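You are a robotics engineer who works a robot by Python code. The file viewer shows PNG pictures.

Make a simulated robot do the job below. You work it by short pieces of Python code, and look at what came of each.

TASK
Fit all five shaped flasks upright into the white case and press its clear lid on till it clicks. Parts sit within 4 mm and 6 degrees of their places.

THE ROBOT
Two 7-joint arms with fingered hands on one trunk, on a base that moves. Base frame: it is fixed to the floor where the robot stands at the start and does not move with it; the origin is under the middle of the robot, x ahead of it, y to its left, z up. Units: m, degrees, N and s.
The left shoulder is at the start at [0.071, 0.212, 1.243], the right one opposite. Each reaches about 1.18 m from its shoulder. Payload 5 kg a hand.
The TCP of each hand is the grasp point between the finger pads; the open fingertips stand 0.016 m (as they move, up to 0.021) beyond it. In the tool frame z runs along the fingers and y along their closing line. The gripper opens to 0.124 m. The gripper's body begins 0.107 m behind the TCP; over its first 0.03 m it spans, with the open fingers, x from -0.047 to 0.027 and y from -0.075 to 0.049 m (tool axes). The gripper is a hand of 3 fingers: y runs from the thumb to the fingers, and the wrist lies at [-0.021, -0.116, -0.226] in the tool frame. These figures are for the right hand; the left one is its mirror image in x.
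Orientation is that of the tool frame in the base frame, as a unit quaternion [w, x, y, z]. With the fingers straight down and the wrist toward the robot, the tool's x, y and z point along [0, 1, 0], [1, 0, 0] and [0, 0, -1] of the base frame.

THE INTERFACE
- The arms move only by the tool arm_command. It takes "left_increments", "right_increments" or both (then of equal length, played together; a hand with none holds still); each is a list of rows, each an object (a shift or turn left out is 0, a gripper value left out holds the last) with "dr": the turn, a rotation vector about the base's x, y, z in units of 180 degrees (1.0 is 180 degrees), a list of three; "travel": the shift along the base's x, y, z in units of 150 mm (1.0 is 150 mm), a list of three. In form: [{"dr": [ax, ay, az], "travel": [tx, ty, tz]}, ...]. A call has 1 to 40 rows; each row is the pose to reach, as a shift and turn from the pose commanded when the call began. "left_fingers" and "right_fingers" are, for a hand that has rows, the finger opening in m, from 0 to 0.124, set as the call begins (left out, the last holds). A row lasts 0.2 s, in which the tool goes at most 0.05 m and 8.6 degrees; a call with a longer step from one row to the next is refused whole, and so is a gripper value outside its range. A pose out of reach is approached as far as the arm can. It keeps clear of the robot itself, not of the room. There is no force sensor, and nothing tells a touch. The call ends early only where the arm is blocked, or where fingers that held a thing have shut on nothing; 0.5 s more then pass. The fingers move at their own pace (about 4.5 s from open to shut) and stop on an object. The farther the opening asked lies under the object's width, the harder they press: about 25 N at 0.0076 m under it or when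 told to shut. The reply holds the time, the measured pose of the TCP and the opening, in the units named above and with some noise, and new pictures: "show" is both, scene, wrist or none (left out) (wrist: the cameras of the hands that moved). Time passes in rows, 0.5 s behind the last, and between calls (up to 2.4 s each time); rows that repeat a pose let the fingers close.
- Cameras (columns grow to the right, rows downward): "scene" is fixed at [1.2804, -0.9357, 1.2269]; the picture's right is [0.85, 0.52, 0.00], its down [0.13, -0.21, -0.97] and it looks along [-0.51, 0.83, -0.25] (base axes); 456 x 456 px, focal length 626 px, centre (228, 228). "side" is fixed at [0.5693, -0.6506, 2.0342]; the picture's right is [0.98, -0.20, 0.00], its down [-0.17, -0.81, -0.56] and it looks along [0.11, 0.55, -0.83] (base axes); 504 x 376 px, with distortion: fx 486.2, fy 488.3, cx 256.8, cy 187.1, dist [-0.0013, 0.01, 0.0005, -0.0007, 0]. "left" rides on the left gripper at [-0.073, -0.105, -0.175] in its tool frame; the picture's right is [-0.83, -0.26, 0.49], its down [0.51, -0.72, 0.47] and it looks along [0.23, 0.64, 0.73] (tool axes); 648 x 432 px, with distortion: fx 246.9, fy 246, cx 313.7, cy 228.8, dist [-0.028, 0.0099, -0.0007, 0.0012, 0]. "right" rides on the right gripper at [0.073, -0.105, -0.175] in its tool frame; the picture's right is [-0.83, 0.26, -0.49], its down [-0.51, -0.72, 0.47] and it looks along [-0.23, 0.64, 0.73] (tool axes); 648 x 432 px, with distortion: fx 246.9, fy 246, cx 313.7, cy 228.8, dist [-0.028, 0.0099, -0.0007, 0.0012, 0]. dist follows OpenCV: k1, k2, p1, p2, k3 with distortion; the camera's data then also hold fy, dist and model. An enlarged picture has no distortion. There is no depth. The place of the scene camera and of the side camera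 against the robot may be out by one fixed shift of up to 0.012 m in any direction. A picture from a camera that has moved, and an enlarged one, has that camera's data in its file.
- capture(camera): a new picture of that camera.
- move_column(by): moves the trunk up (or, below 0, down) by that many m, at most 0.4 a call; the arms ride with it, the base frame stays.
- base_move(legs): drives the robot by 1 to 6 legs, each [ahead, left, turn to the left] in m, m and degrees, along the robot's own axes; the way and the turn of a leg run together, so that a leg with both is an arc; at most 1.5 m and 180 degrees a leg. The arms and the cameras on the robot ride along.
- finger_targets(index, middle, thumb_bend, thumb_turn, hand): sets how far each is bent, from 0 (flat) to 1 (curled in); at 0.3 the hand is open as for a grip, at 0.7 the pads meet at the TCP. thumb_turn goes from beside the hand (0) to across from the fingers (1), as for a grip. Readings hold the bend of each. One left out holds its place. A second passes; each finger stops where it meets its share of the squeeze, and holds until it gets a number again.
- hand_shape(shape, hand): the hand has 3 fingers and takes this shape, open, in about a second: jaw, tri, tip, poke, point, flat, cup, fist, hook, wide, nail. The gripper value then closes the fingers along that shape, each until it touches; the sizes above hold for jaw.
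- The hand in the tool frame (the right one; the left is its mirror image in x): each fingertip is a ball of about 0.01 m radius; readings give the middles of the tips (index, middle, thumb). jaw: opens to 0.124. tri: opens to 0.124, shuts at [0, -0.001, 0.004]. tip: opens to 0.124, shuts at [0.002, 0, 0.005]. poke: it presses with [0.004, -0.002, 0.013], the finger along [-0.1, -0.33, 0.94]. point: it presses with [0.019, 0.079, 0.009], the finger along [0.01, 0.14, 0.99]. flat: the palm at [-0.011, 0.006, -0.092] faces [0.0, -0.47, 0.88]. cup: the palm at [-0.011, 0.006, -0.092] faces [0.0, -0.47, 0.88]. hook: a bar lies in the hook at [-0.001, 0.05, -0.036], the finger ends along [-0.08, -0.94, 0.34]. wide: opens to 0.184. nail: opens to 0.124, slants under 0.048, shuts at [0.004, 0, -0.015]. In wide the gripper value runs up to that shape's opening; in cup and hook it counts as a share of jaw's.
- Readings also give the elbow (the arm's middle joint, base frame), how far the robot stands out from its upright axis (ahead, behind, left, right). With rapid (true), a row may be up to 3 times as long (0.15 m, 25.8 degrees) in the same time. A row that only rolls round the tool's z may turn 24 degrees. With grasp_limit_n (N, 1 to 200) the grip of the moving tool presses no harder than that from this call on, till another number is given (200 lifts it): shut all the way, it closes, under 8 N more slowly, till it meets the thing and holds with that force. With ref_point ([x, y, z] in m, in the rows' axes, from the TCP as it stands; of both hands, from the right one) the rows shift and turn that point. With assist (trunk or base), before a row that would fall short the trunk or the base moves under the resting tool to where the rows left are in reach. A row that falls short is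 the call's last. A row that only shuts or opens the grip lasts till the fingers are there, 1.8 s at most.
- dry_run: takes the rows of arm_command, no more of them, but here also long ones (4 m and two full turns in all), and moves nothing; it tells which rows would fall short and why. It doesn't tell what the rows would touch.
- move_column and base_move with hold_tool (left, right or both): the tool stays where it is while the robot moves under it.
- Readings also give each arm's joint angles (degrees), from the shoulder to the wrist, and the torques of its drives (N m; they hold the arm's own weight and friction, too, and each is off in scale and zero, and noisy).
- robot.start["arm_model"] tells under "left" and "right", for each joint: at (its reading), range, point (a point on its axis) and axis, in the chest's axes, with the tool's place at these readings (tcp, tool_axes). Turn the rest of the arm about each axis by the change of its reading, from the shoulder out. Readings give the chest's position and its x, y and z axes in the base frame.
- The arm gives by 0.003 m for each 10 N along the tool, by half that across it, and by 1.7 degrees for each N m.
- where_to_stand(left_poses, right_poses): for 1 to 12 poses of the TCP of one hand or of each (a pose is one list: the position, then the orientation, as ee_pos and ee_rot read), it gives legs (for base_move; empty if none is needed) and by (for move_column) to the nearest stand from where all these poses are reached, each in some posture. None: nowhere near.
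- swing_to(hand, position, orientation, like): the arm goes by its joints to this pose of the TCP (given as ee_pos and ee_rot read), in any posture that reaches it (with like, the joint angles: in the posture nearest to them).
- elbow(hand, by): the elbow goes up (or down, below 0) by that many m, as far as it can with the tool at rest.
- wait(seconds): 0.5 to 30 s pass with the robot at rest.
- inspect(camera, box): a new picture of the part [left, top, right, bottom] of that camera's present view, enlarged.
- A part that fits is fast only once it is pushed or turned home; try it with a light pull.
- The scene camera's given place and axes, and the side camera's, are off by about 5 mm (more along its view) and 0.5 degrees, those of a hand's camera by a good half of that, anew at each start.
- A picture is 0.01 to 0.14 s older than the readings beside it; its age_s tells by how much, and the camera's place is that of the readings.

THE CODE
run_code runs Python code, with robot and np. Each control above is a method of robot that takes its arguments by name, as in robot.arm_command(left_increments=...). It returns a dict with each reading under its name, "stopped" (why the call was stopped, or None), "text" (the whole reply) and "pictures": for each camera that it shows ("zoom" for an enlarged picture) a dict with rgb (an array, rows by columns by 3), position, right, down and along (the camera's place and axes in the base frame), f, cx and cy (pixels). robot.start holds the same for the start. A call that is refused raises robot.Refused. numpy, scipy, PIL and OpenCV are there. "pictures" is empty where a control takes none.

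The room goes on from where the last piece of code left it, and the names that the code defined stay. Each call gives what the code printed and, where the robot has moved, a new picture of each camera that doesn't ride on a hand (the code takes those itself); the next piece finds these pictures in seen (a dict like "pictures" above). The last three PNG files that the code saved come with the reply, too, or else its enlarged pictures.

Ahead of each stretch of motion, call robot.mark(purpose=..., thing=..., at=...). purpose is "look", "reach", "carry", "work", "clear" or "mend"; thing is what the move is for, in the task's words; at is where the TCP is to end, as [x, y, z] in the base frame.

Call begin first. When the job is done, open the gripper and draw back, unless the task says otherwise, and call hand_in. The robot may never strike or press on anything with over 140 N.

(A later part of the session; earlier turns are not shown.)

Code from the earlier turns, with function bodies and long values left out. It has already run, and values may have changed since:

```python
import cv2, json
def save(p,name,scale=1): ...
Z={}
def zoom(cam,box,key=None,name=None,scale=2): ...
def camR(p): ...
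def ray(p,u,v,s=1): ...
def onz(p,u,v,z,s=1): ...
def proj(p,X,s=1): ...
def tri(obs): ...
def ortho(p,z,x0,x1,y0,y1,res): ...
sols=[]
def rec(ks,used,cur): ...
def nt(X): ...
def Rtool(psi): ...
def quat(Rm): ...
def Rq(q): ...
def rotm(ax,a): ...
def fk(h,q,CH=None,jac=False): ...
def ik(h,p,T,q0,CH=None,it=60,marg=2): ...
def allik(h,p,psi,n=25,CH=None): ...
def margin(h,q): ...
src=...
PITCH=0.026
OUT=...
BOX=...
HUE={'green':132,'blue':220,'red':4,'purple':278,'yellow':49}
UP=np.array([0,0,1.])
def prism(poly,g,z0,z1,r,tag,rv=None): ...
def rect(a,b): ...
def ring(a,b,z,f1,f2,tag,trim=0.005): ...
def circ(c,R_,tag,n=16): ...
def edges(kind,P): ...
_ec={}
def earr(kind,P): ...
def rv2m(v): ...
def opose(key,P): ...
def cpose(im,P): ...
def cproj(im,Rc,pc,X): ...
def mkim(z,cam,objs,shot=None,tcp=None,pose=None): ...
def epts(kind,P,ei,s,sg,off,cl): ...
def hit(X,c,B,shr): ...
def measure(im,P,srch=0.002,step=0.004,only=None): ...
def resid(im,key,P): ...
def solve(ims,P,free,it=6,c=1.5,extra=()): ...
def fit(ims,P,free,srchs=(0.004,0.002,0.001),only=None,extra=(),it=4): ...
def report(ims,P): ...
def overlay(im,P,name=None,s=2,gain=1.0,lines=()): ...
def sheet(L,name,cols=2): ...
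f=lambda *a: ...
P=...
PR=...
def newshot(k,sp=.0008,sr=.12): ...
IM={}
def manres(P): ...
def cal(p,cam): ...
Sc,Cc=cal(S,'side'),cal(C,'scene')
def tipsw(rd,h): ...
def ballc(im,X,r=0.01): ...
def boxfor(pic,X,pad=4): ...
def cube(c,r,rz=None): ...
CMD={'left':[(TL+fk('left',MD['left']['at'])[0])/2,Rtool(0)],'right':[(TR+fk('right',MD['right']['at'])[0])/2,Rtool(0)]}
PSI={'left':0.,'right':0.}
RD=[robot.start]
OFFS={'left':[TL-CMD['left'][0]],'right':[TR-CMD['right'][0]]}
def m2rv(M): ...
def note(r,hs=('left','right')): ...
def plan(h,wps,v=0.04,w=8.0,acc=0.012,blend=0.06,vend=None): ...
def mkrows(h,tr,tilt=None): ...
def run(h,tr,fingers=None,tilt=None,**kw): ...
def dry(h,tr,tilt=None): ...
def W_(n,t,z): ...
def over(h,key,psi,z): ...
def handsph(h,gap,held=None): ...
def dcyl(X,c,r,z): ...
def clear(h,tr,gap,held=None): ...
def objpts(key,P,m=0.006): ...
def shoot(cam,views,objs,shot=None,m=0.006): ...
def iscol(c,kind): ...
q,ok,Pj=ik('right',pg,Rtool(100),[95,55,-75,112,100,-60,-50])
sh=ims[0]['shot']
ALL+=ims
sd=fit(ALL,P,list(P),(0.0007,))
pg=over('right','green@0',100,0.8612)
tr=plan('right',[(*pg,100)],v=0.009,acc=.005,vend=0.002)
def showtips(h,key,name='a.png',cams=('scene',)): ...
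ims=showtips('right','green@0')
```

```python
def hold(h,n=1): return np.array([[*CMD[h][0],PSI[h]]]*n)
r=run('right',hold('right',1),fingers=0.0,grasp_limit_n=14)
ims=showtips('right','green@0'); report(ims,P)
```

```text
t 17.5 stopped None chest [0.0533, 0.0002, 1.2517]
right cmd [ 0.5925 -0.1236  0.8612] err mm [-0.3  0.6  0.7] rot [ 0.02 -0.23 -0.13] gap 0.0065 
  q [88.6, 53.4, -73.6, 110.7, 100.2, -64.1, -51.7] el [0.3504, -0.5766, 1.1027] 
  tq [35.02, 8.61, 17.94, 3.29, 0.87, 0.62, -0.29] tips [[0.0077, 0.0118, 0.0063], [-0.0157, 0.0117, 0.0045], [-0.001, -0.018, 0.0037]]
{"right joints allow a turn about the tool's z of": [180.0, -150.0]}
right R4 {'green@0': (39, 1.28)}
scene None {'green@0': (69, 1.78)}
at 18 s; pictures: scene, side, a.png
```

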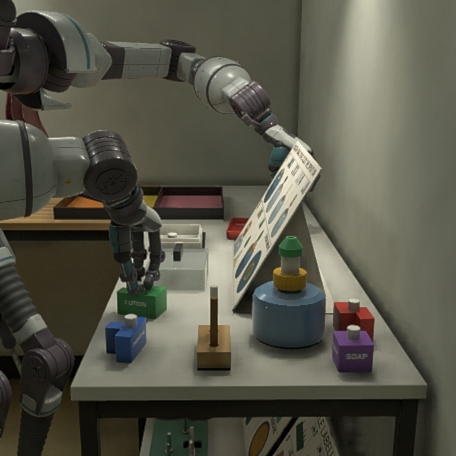

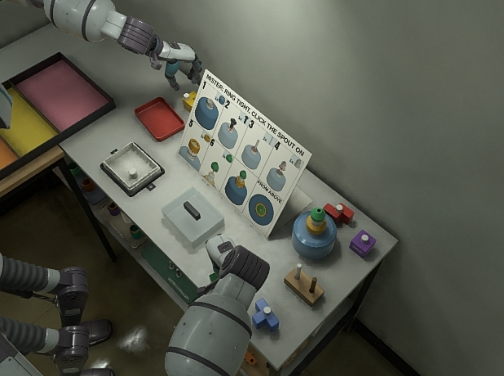

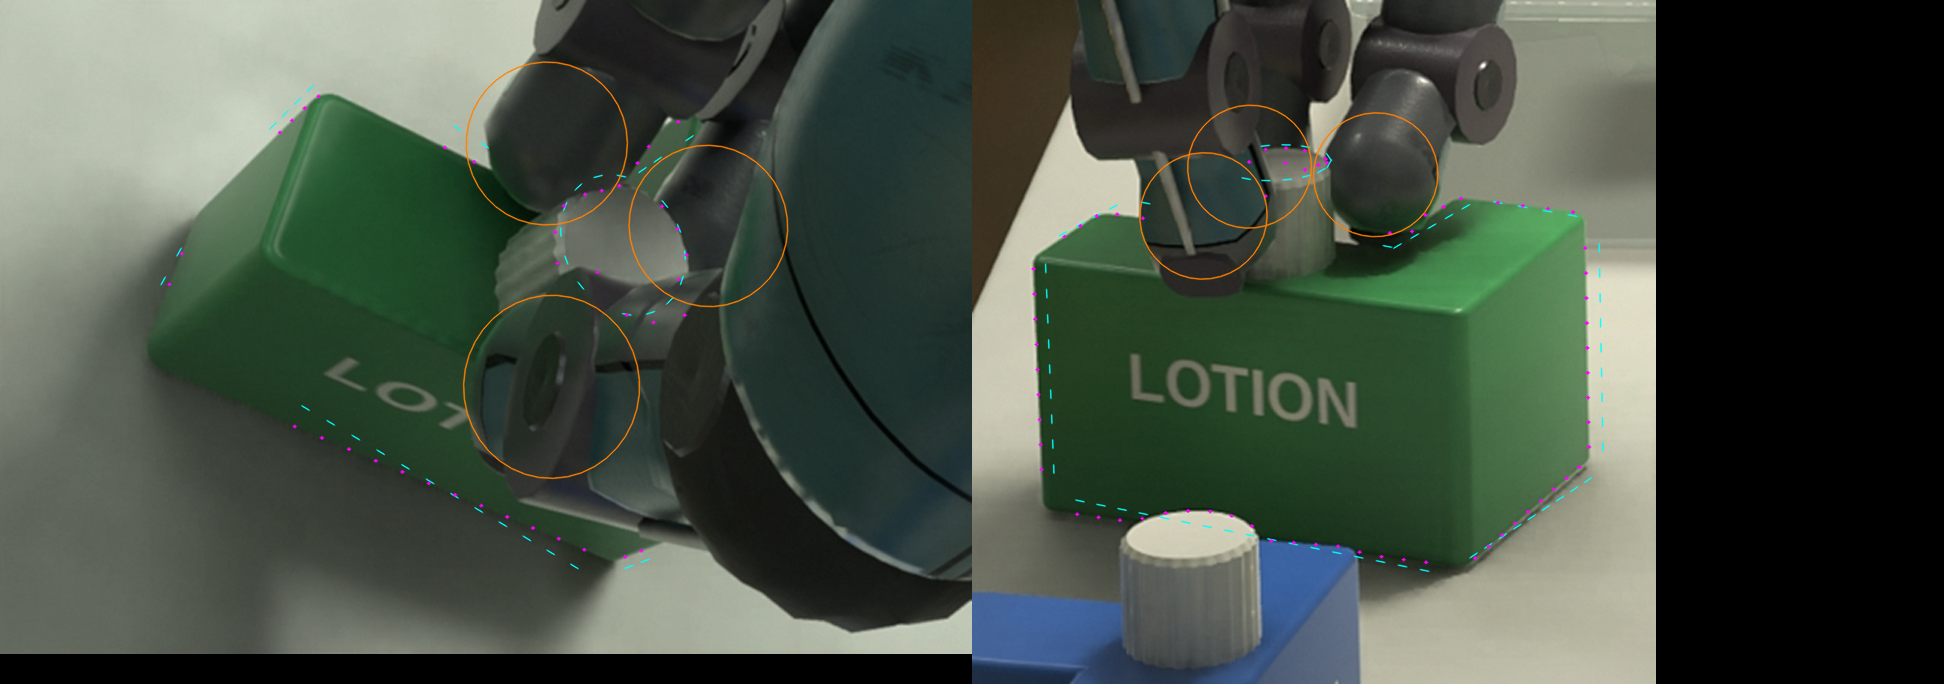

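```python
def setpose(key,Ro,to):
    zz=Ro[:,2]; ax=np.cross(UP,zz); s=np.linalg.norm(ax); tl=np.degrees(ax/s*np.arcsin(s)) if s>1e-9 else np.zeros(3)
    Rz=rv2m(tl).T@Ro; P[key]=f(to[0],to[1],np.degrees(np.arctan2(Rz[1,0],Rz[0,0])),to[2],tl[0],tl[1]); return key
HELD={}
def setheld(h,key):
    Ro,to=opose(key,P); HELD[h]=(CMD[h][1].T@Ro,CMD[h][1].T@(to-CMD[h][0]))
    print('in hand: cap top',np.round(1000*(HELD[h][1]+HELD[h][0]@(UP*.0605)),1),'yaw rel',round(P[key][2]-PSI[h],2),'up in tool',np.round(np.degrees(HELD[h][0][:2,2]),2))
def predheld(h,key): return setpose(key,CMD[h][1]@HELD[h][0],CMD[h][0]+CMD[h][1]@HELD[h][1])
def tcpfor(h,Ro,to,near):
    Rm=Ro@HELD[h][0].T; p=to-Rm@HELD[h][1]
    zz=-Rm[:,2]; ax=np.cross(UP,zz); s=np.linalg.norm(ax); tl=np.degrees(ax/s*np.arcsin(s)) if s>1e-9 else np.zeros(3)
    y=(rv2m(tl).T@Rm)[:,1]; psi=np.degrees(np.arctan2(y[1],y[0])); psi=near+(psi-near+180)%360-180
    return p,psi,tl[:2]
SOL={k:(v[0]*90,np.array(v[1],float)) for k,v in sols[0].items()}
CASE=['case@0']
def goal(kind,z,bias=(0,0)):
    Rc,tc=opose(CASE[0],P); uv=(SOL[kind][1]-f(1.5,2))*PITCH+f(*bias); t=tc+Rc@f(*uv,0); t[2]=z
    return Rc@rv2m([0,0,SOL[kind][0]]),t
def rel(key):
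    kind=key.split('@')[0]; Rg,tg=goal(kind,0) if kind!='lid' else opose(CASE[0],P); Ro,to=opose(key,P); Rc,_=opose(CASE[0],P)
    d=Rc.T@(to-tg); a=Rc.T@m2rv(Ro@Rg.T)
    return '%s du %.2f dv %.2f z %.1f mm, yaw %.2f, tilt u %.2f v %.2f'%(key,d[0]*1e3,d[1]*1e3,(to[2]-P['z0'][0])*1e3,a[2],a[0],a[1])
k='green@h0'; P[k]=f(*P['green@0'][:2],13,0.8,0,0)
for im in ims: im['objs']=[k]; im['obs']={}; im['occ']=['blue@0']
sd=fit(ims,P,[k,ims[0]['shot']],(.004,.002,.001,.0006)); print(P[k],sd[k],P[ims[0]['shot']]); report(ims,P); setheld('right',k)
sheet([overlay(im,P,s=1.5) for im in ims],'a.png')
p,psi,tl=tcpfor('right',*goal('green',0.840),36); print(p,psi,tl)
c=CMD['right'][0]
tr=plan('right',[(*(c+UP*.10),100),(.43,.10,.965,65),(*p[:2],.96,psi),(*p,psi)],blend=.05,v=.035,acc=.008); print(len(tr),dry('right',tr,tl),clear('right',tr,.02,True))
```

```text
[ 0.5961 -0.1235 13.0666  0.7998 -0.261  -0.0028] [0.0005 0.0006 0.2796 0.0003 0.2907 0.2612] [-0.0005 -0.0004 -0.0002 -0.0102 -0.0175  0.0001]
right R4 {'green@h0': (42, 0.06)}
scene None {'green@h0': (52, 0.07)}
in hand: cap top [-3.7 -0.2  0.9] yaw rel -86.93 up in tool [-0.04  0.26]
[0.356  0.2591 0.9013] 29.741093033815503 [ 0.0908 -0.2447]
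21 every row is in reach
right fingertips at the last pose, as now bent (base frame): [[0.363, 0.272, 0.895], [0.374, 0.251, 0.896], [0.341, 0.249, 0.897]] {'lid': (0.027, 9.75, 19)}
at 18 s; pictures: scene, side, a.png
```

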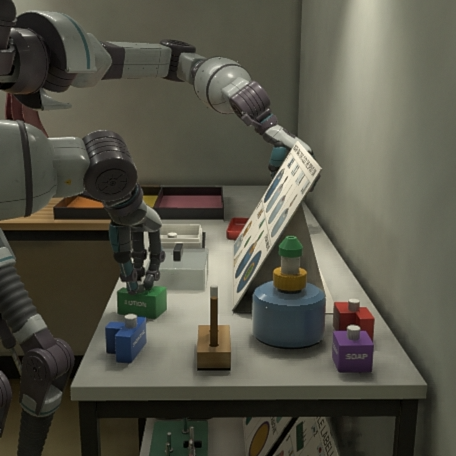

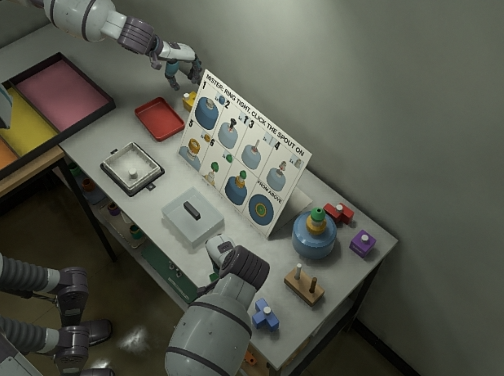

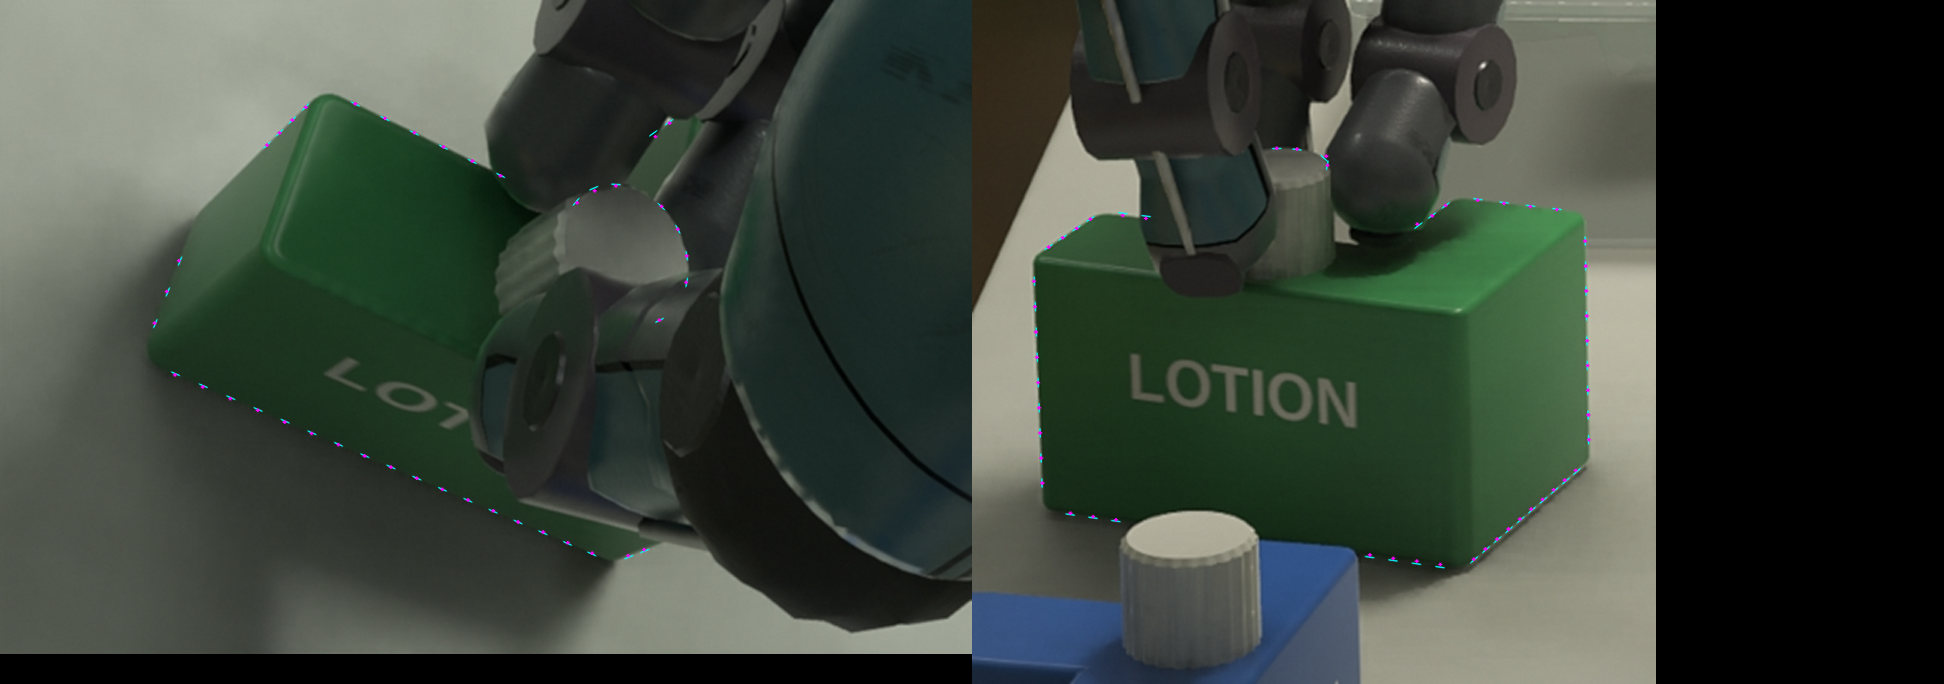

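```python
pf,_,_=tcpfor('right',*goal('green',0.8042),36)
robot.mark(purpose='carry',thing='green flask',at=pf.tolist())
r=run('right',plan('right',[(*(c+UP*.03),100)],v=.015,acc=.005))
k=predheld('right','green@h1')
ims=shoot('right',[[k]],[k])+shoot('scene',[[k]],[k])
sd=fit(ims,P,[k,ims[0]['shot']],(.004,.002,.001,.0006)); print(P[k],sd[k],P[ims[0]['shot']]); report(ims,P); setheld('right',k)
sheet([overlay(im,P,s=1.5) for im in ims],'a.png')
```

```text
t 18.9 stopped None chest [0.0534, 0.0002, 1.2518]
right cmd [ 0.5925 -0.1236  0.8912] err mm [-1.6  0.5  0.2] rot [ 0.02 -0.23 -0.13] gap 0.0077 
  q [91.0, 54.0, -73.2, 111.9, 101.8, -65.5, -50.1] el [0.3515, -0.5776, 1.1199] 
  tq [36.08, 7.93, 19.02, 2.9, 0.98, 0.7, -0.2] tips [[0.0094, 0.0117, 0.005], [-0.0166, 0.0101, 0.0036], [-0.001, -0.0168, 0.0019]]
{"right joints allow a turn about the tool's z of": [180.0, -150.0]}
[ 0.5955 -0.1271 15.0725  0.8305 -3.1981  0.5784] [0.0005 0.0006 0.287  0.0003 0.2744 0.2347] [-0.0004 -0.0002  0.0004 -0.0174 -0.0155 -0.0081]
right R5 {'green@h1': (43, 0.03)}
scene None {'green@h1': (63, 0.16)}
in hand: cap top [-3.6 -0.8  0.3] yaw rel -84.93 up in tool [-1.12  3.05]
at 19 s; pictures: scene, side, a.png
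```

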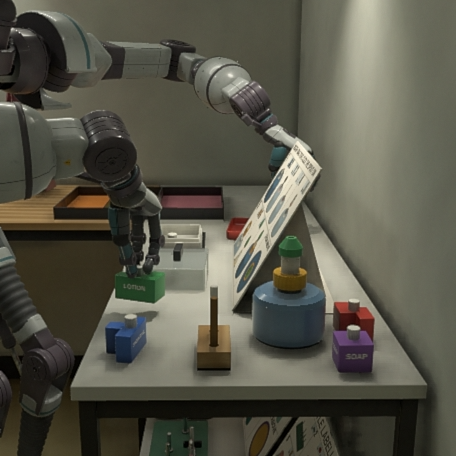

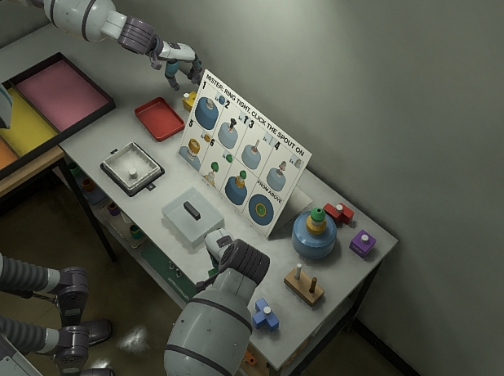

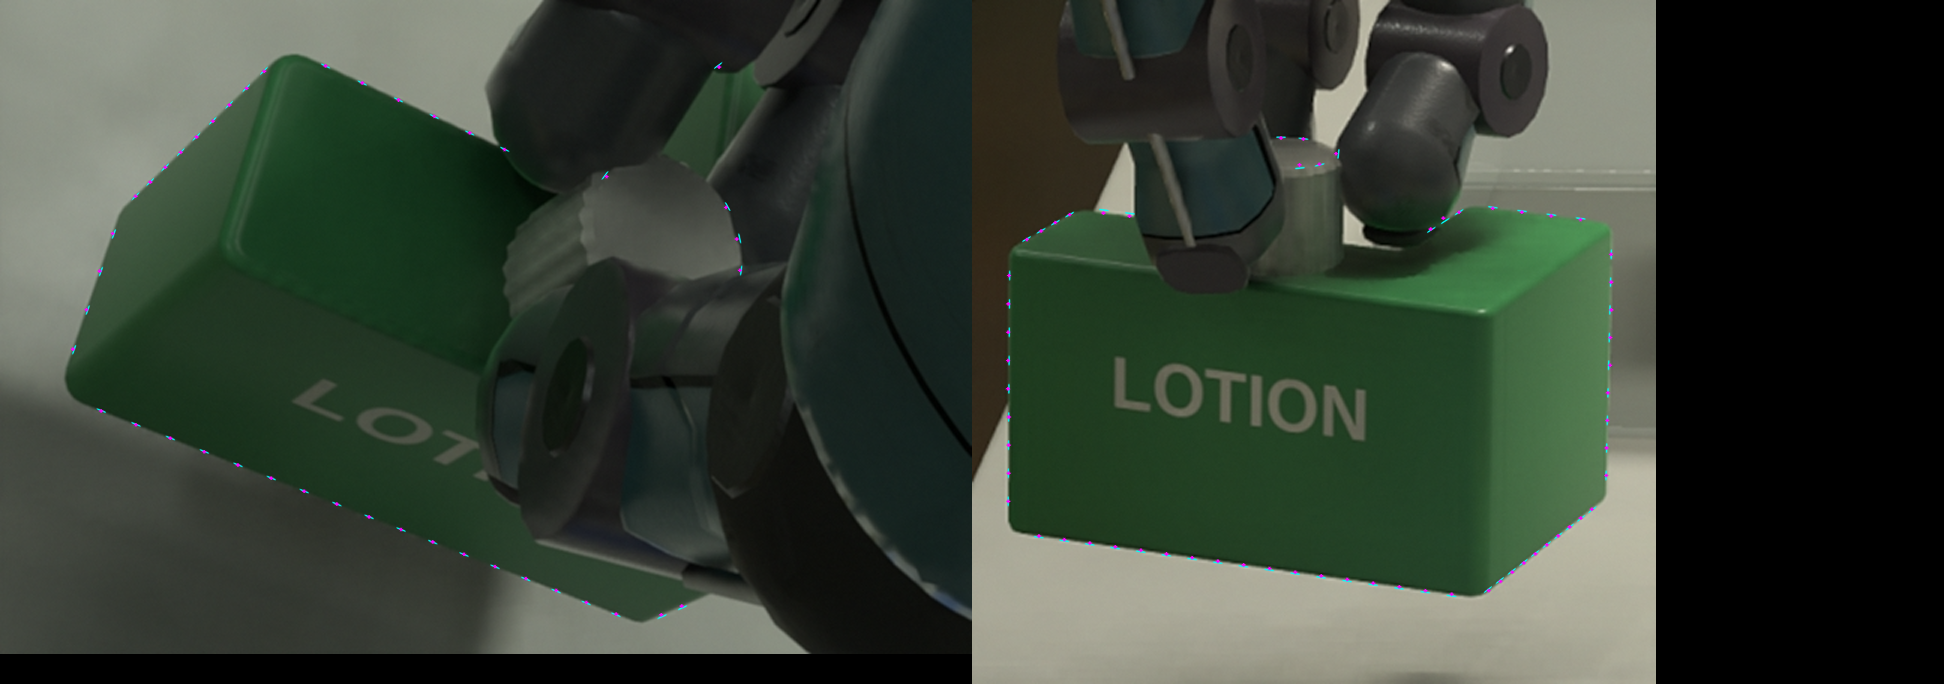

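```python
k=predheld('right','green@h2')
ims=shoot('right',[[k]],[k])+shoot('scene',[[k]],[k])
sd=fit(ims,P,[k,ims[0]['shot']],(.004,.002,.001,.0006)); print(P[k],sd[k],P[ims[0]['shot']]); report(ims,P); setheld('right',k)
z=zoom('scene',boxfor(Cc,cube(CMD['right'][0],0.022)),None,'a.png',2)
p,psi,tl=tcpfor('right',*goal('green',0.842),36); print(p,psi,tl)
c=CMD['right'][0]
tr=plan('right',[(*(c+UP*.06),100),(.43,.10,.955,65),(*p[:2],.95,psi),(*p,psi)],blend=.05,v=.03,acc=.006); print(len(tr),dry('right',tr,tl),clear('right',tr,.02,True))
```

```text
[ 0.5955 -0.1271 15.1299  0.8305 -3.2488  0.5406] [0.0005 0.0006 0.2868 0.0003 0.242  0.2237] [-0.0004 -0.0002  0.0005 -0.0171 -0.0125 -0.0106]
right R6 {'green@h2': (49, 0.04)}
scene None {'green@h2': (63, 0.17)}
in hand: cap top [-3.6 -0.7  0.3] yaw rel -84.87 up in tool [-1.1  3.1]
[0.3566 0.2593 0.9028] 27.67770867787158 [ 0.4715 -3.2596]
23 every row is in reach
right fingertips at the last pose, as now bent (base frame): [[0.363, 0.273, 0.898], [0.373, 0.25, 0.9], [0.342, 0.251, 0.899]] {'lid': (0.018, 10.75, 19)}
at 19 s; pictures: scene, side, a.png
```

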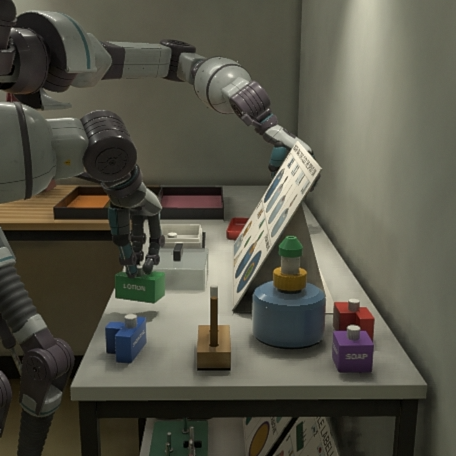

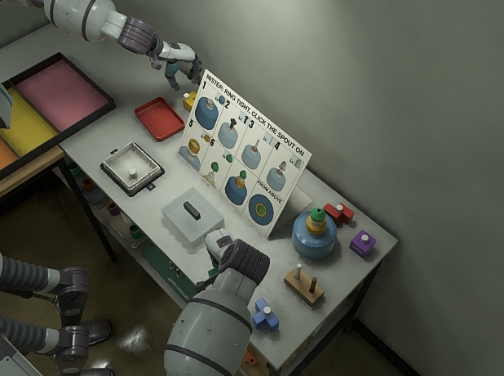

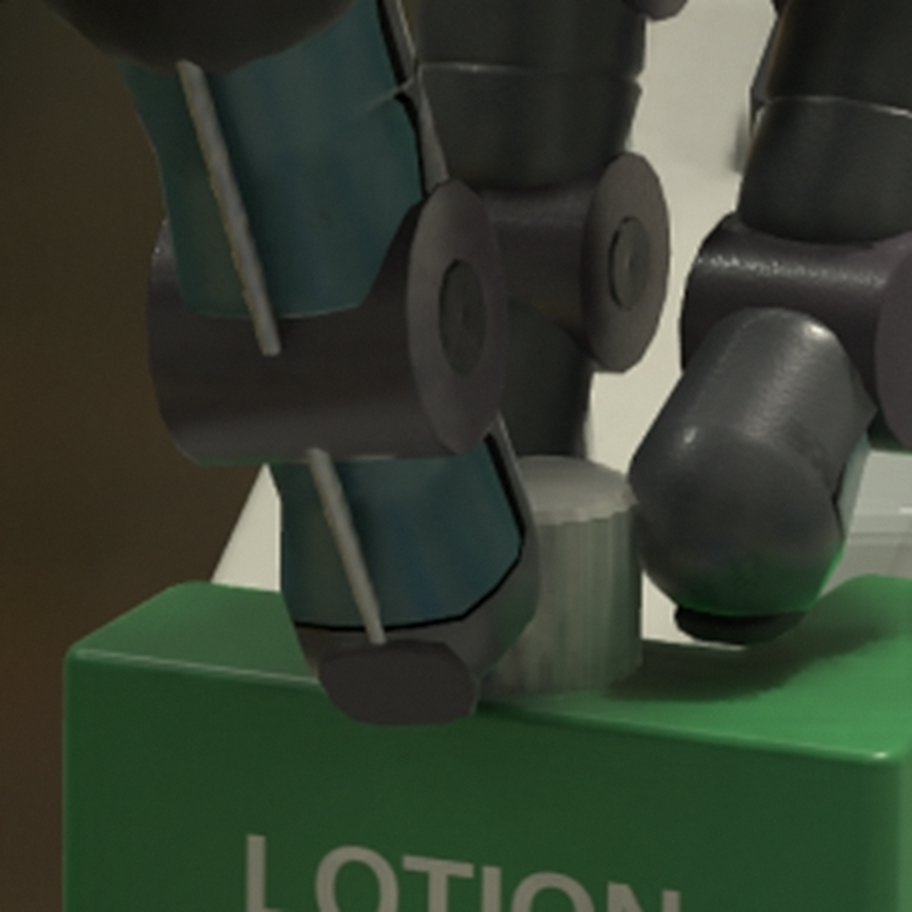

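```python
tr=plan('right',[(*(c+UP*.065),100),(.45,.10,.96,65),(*p[:2],.955,psi),(*p,psi)],blend=.05,v=.03,acc=.006); print(len(tr),dry('right',tr,tl)[:30],clear('right',tr,.02,True))
r=run('right',tr,tilt=tl)
PLACED=[]; NH=[10]
def survey(h,kind,srchs=(.004,.002,.001,.0006),cams=('scene','side'),lid=True,gain=1.0,freecase=False):
    NH[0]+=1; k=predheld(h,'%s@h%d'%(kind,NH[0])); st=[CASE[0],'frame']+PLACED; objs=[k]+st
    ims=shoot(h,[[k],[CASE[0],'frame']],objs,m=.008); sh=ims[0]['shot']
    for cam in cams: ims+=shoot(cam,[[k,CASE[0],'frame']],objs,m=.002)
    for im in ims:
        if lid: im['occ']=['lid@0']
    fit(ims[:2],P,[sh],(.002,.001),only=['frame']+PLACED); fit(ims,P,[sh],(.001,.0006),only=st)
    fit(ims,P,[k],srchs,only=[k]); sd=fit(ims,P,[k,sh],(.0006,))
    print(rel(k),'sd',sd[k],'shot',P[sh]); report(ims,P); setheld(h,k)
    sheet([overlay(im,P,s=1.5,gain=gain) for im in ims[:2]],'a.png'); sheet([overlay(im,P,s=2) for im in ims[2:]],'b.png')
    return k,ims
k,ims=survey('right','green')
```

```text
23 every row is in reach
right fi {'lid': (0.02, 10.25, 19)}
t 24.1 stopped None chest [0.0534, -0.0002, 1.2534]
right cmd [0.3566 0.2593 0.9028] err mm [ 0.5  0.1 -1.3] rot [0.06 0.39 0.16] gap 0.0086 
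  q [96.4, -1.0, -97.2, 130.4, 30.0, -105.4, 94.6] el [0.5174, -0.1701, 1.0732] 
  tq [31.73, -4.81, 16.27, 4.16, -1.71, -0.01, -0.17] tips [[0.0084, 0.0119, 0.0049], [-0.0155, 0.0091, 0.0047], [0.0002, -0.0169, 0.0028]]
{"right joints allow a turn about the tool's z of": [60.0, -270.0]}
green@h11 du 1.22 dv 0.53 z 42.2 mm, yaw -1.98, tilt u 0.26 v 0.32 sd [0.0002 0.0002 0.1938 0.0002 0.2876 0.2754] shot [ 0.0006  0.0013 -0.0011 -0.1141  0.1439  0.0297]
right R7 {'green@h11': (34, 0.1), 'case@0': (21, 0.02)}
right R7 {'green@h11': (36, 0.09), 'case@0': (180, 0.12), 'frame': (55, 0.03)}
scene None {'green@h11': (47, 0.28), 'case@0': (118, 0.07), 'frame': (62, 0.11)}
side None {'case@0': (139, 0.1), 'frame': (44, 0.05)}
in hand: cap top [-3.2  0.8  0.2] yaw rel -86.85 up in tool [-1.33  3.44]
at 24 s; pictures: scene, side, a.png
```

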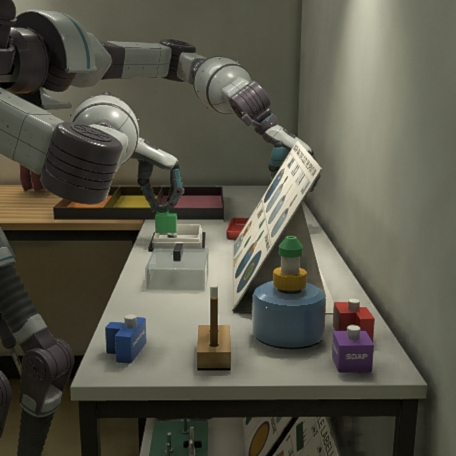

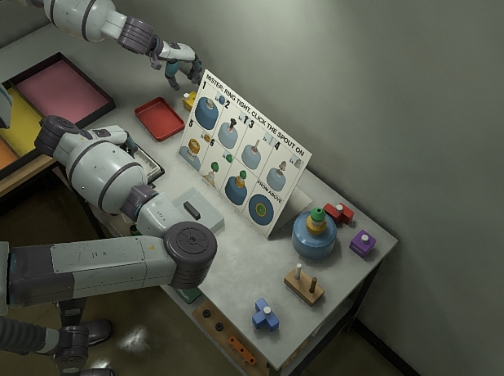

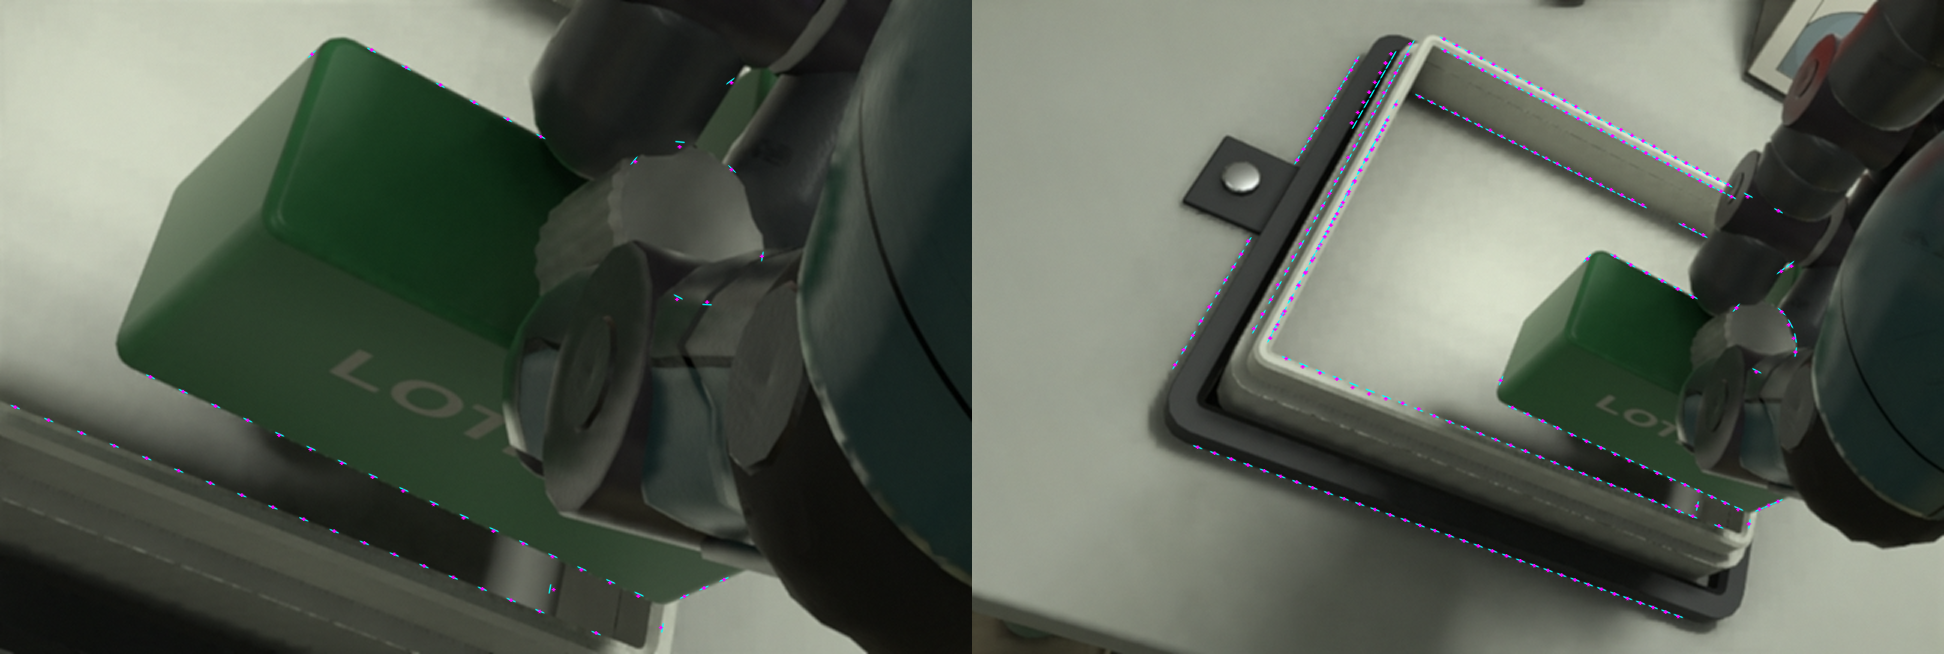

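```python
NEUT=f(1,1.03,.86)
def iscol(c,kind):
    h=cv2.cvtColor((np.array(c/NEUT,'float32')/300).reshape(1,1,3),cv2.COLOR_RGB2HSV)[0,0]
    return abs((h[0]-HUE[kind]+180)%360-180)<32 and h[1]>(0.2 if kind=='yellow' else 0.11)
k,ims=survey('right','green',cams=('scene',))
overlay(ims[0],P,'a.png',1.5)
```

```text
green@h12 du 1.26 dv 0.53 z 42.2 mm, yaw -1.99, tilt u 0.28 v 0.23 sd [0.0002 0.0002 0.1677 0.0001 0.26   0.2593] shot [ 0.0006  0.0013 -0.0011 -0.1078  0.1444  0.0283]
right R8 {'green@h12': (37, 0.12), 'case@0': (24, 0.03)}
right R8 {'green@h12': (37, 0.11), 'case@0': (178, 0.12), 'frame': (55, 0.03)}
scene None {'green@h12': (57, 0.27), 'case@0': (118, 0.07), 'frame': (62, 0.11)}
in hand: cap top [-3.2  0.8  0.2] yaw rel -86.86 up in tool [-1.36  3.35]
at 24 s; pictures: b.png, a.png
```

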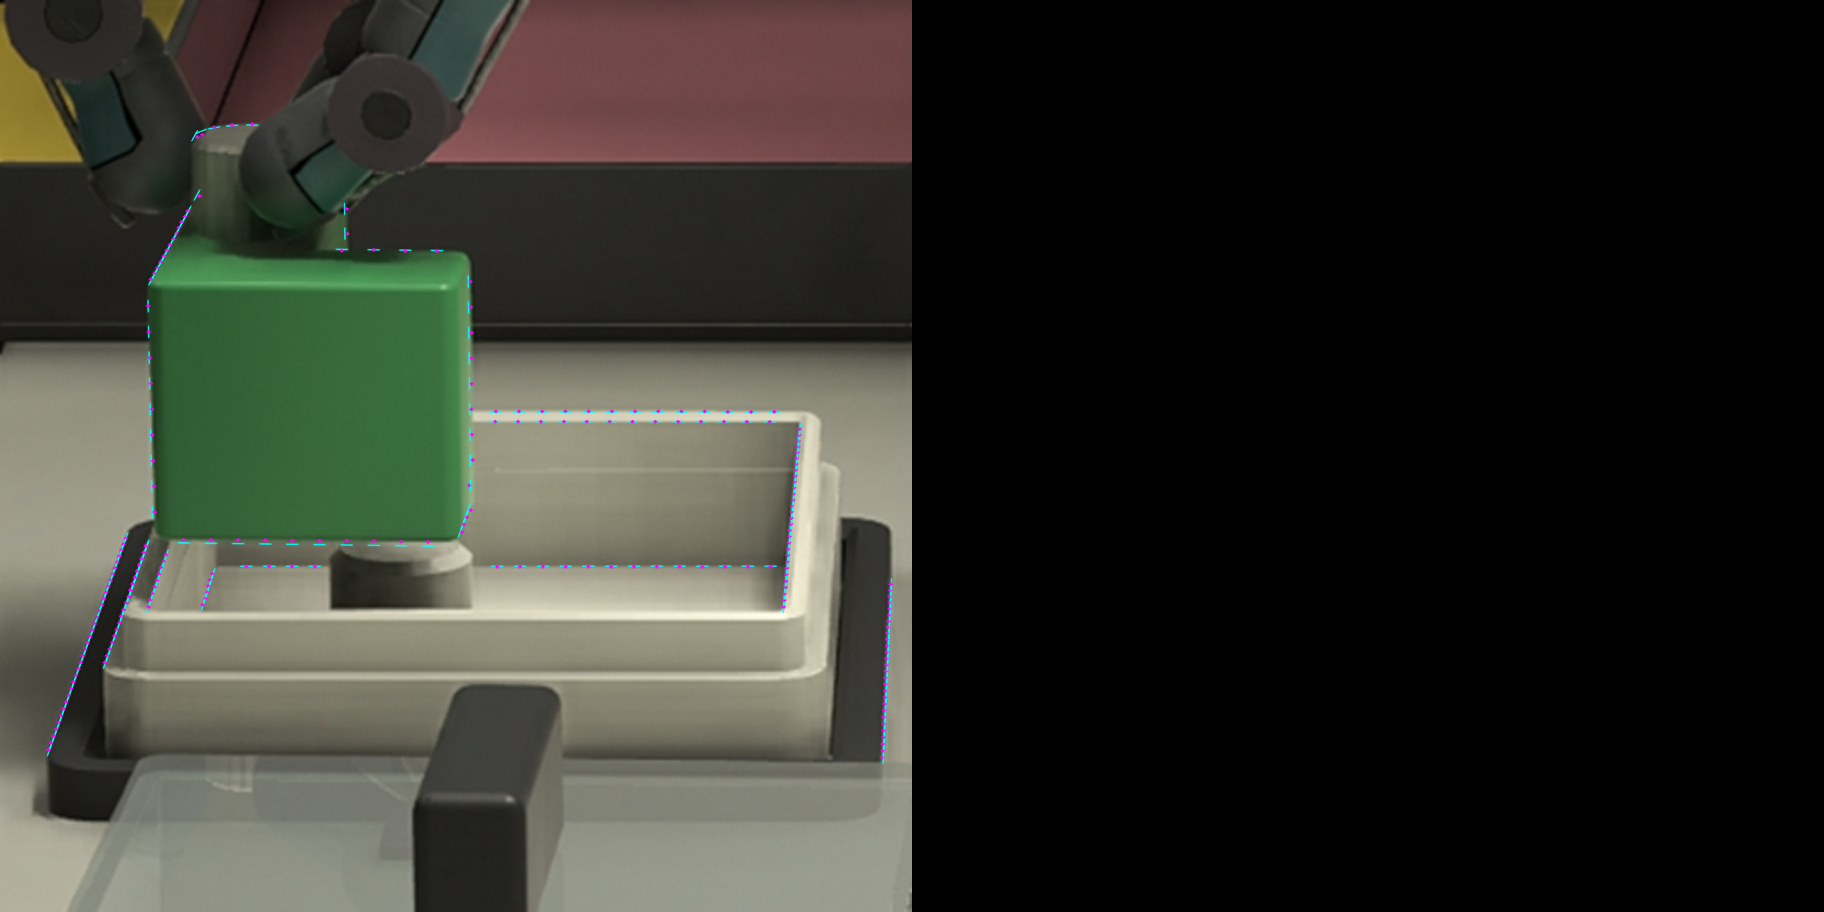

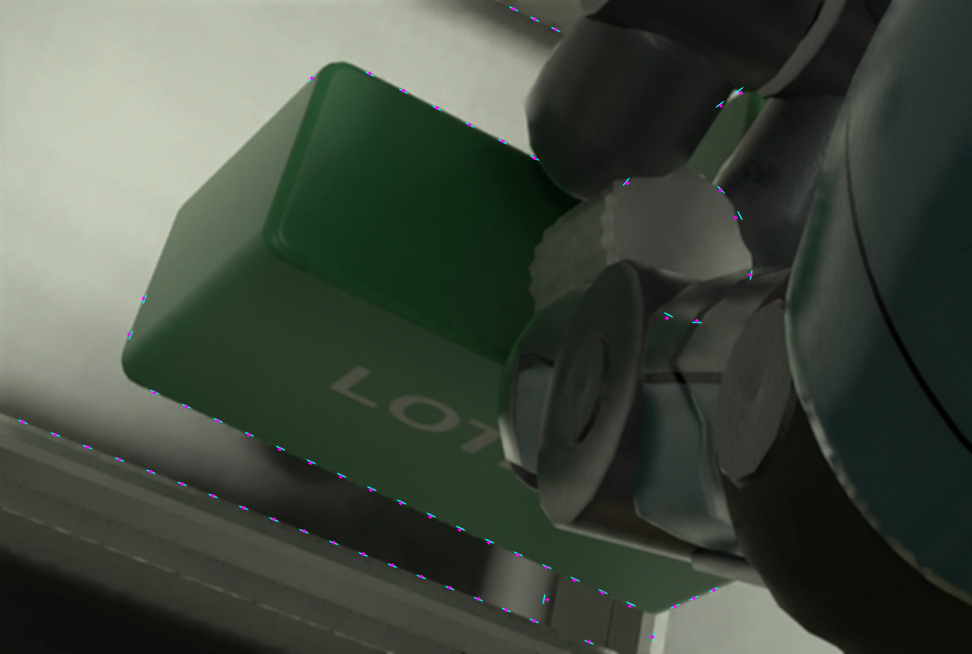

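```python
s2=src[src.index('def measure'):src.index('def resid')].replace("if tag[0]=='f' and not iscol(ci,kind): continue","if tag[0]=='f' and not(iscol(ci,kind) or (srch<=0.001 and co.mean()>120 and co.mean()>ci.mean()+20)): continue")
exec(s2)
ALL+=ims
for im in ALL:
    if im['shot']: pass
fit(ims,P,[k,ims[0]['shot']],(.001,))
sd=solve(ALL,P,[x for x in P if '@h' not in x or x==k]); sd=fit(ims,P,[k,ims[0]['shot']],(.0006,)); sd=solve(ALL,P,[x for x in P if '@h' not in x or x==k])
for x in('fl','cs','fr','ld','z0','m_right','m_scene','case@0','frame',ims[0]['shot']): print(x,np.round(P[x],5).tolist())
report(ims,P); print(rel(k)); setheld('right',k)
for im in ims:
    O=im['obs'][k]; r_=resid(im,k,P)*O[:,7]/O[:,8]*1000; E=earr('green',P)[3]
    print([(int(e),E[int(e)][5],int((O[:,0]==e).sum()),round(float(np.median(r_[O[:,0]==e])),2)) for e in np.unique(O[:,0]) if E[int(e)][5]!='cap'])
```

```text
fl [0.00064, 0.04516, 0.00269, 0.00862, 0.01535, 0.02593]
cs [0.05228, 0.06533, 0.03208, 0.00435, 0.01957, 0.00389, 0.00797, 0.00109]
fr [0.06837, 0.08147, 0.00887]
ld [0.05925, 0.07227, 0.04672, 0.00784, 0.02979, 0.02397, 0.00267, 0.00361]
z0 [0.80008]
m_right [-0.00037, 0.00034, -0.00239, 0.07594, -0.22055, 0.08654]
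m_scene [0.00144, -0.00198, 0.00092, -0.14666, -0.01355, -0.3615]
case@0 [0.37588, 0.29815, 32.86935]
frame [0.37575, 0.29834, 32.88405]
R8 [0.0003, 0.00044, -0.00063, -0.09633, 0.11817, 0.02656]
right R8 {'green@h12': (49, 0.11), 'case@0': (23, 0.05)}
right R8 {'green@h12': (49, 0.09), 'case@0': (196, 0.11), 'frame': (55, 0.02)}
scene None {'green@h12': (58, 0.19), 'case@0': (121, 0.07), 'frame': (62, 0.07)}
green@h12 du 1.39 dv 0.50 z 42.4 mm, yaw -1.95, tilt u 0.20 v 0.19
in hand: cap top [-3.5  0.2 -0.1] yaw rel -86.76 up in tool [-1.28  3.31]
[(1, 'fbot', 17, -0.18), (5, 'fver', 4, -0.03), (11, 'fver', 2, -0.02), (12, 'ftop', 6, -0.06), (15, 'fbot', 4, -0.2), (16, 'fver', 9, 0.01)]
[(1, 'fbot', 17, -0.21), (5, 'fver', 4, 0.03), (11, 'fver', 2, 0.34), (12, 'ftop', 6, 0.01), (15, 'fbot', 4, -0.15), (16, 'fver', 9, 0.04)]
[(0, 'ftop', 14, -0.12), (4, 'fbot', 10, 0.53), (5, 'fver', 9, 0.17), (7, 'fbot', 4, -0.18), (9, 'ftop', 4, 0.18), (11, 'fver', 9, -0.28), (16, 'fver', 2, -0.32)]
at 24 s; pictures: none, as the robot has not moved
```

```python
_edges0=edges
def edges(kind,P):
    if kind not in OUT: return _edges0(kind,P)
    g,H,r,cr,ch,pit,rb,zb,rv=P['fl']; poly=np.array(OUT[kind])*pit
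    E=[b if a[5]=='fbot' else a for a,b in zip(prism(poly,g,zb,H,r,'f',rv),prism(poly,g,zb,H,rb,'f',rv))]+circ(UP*(H+ch),cr,'cap')
    B=[((b[0]*pit+g,b[1]*pit+g,0),(b[2]*pit-g,b[3]*pit-g,H)) for b in BOX[kind]]+[((-cr,-cr,H),(cr,cr,H+ch))]
    return E,B
P['fl']=np.r_[P['fl'],.002,0,.002]; PR['fl']=(np.r_[PR['fl'][0],.002,0,.002],np.r_[PR['fl'][1],.001,.001,.001]); _ec.clear()
exec(s2.replace("SIG[tag]*np.hypot","(1.0 if tag=='fbot' and '@h' in key else SIG[tag])*np.hypot"))
for _ in range(2):
    fit(ims,P,[k,ims[0]['shot']],(.001,)); sd=solve(ALL,P,[x for x in P if '@h' not in x or x==k])
print(np.round(P['fl'],5).tolist()); report(ims,P); print(rel(k)); setheld('right',k)
p,psi,tl=tcpfor('right',*goal('green',0.8345),30); print(p,psi,tl)
r=run('right',plan('right',[(*p,psi)],v=.004,w=1.0,acc=.003),tilt=tl)
k,ims=survey('right','green',cams=('scene',),srchs=(.002,.001))
```

```text
[0.00058, 0.04405, 0.00168, 0.00863, 0.01606, 0.02597, 0.00143, 0.0002, 0.00317]
right R8 {'green@h12': (52, 0.06), 'case@0': (24, 0.07)}
right R8 {'green@h12': (52, 0.08), 'case@0': (197, 0.11), 'frame': (55, 0.02)}
scene None {'green@h12': (61, 0.07), 'case@0': (123, 0.07), 'frame': (62, 0.06)}
green@h12 du 1.58 dv 0.37 z 42.6 mm, yaw -2.11, tilt u -0.07 v -0.04
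in hand: cap top [-3.3  0.1 -0.3] yaw rel -86.92 up in tool [-1.03  3.06]
[0.3555 0.258  0.8946] 29.786837583138322 [ 0.6227 -3.1678]
t 25.2 stopped None chest [0.0534, -0.0001, 1.2534]
right cmd [0.3555 0.258  0.8946] err mm [-1.  -0.1 -0.1] rot [-0.1  -0.05 -0.1 ] gap 0.0086 
  q [96.4, -0.4, -98.5, 130.7, 28.8, -103.8, 93.6] el [0.5143, -0.1765, 1.0696] 
  tq [32.61, -4.52, 16.3, 4.56, -1.67, -0.03, -0.2] tips [[0.0084, 0.0119, 0.0049], [-0.0155, 0.0091, 0.0047], [0.0002, -0.0169, 0.0028]]
{"right joints allow a turn about the tool's z of": [60.0, -270.0]}
green@h13 du -0.13 dv -0.54 z 34.1 mm, yaw -0.27, tilt u -0.17 v -0.23 sd [0.0001 0.0001 0.1189 0.0001 0.1653 0.1897] shot [-0.0001 -0.0006 -0.0006 -0.0967  0.0893 -0.0461]
right R9 {'green@h13': (49, 0.05), 'case@0': (25, 0.04), 'frame': (7, 0.01)}
right R9 {'green@h13': (48, 0.07), 'case@0': (195, 0.09), 'frame': (57, 0.04)}
scene None {'green@h13': (59, 0.08), 'case@0': (106, 0.06), 'frame': (62, 0.05)}
in hand: cap top [-3.7 -0.3 -0. ] yaw rel -87.18 up in tool [-0.88  2.82]
at 25 s; pictures: scene, side, a.png, b.png
```

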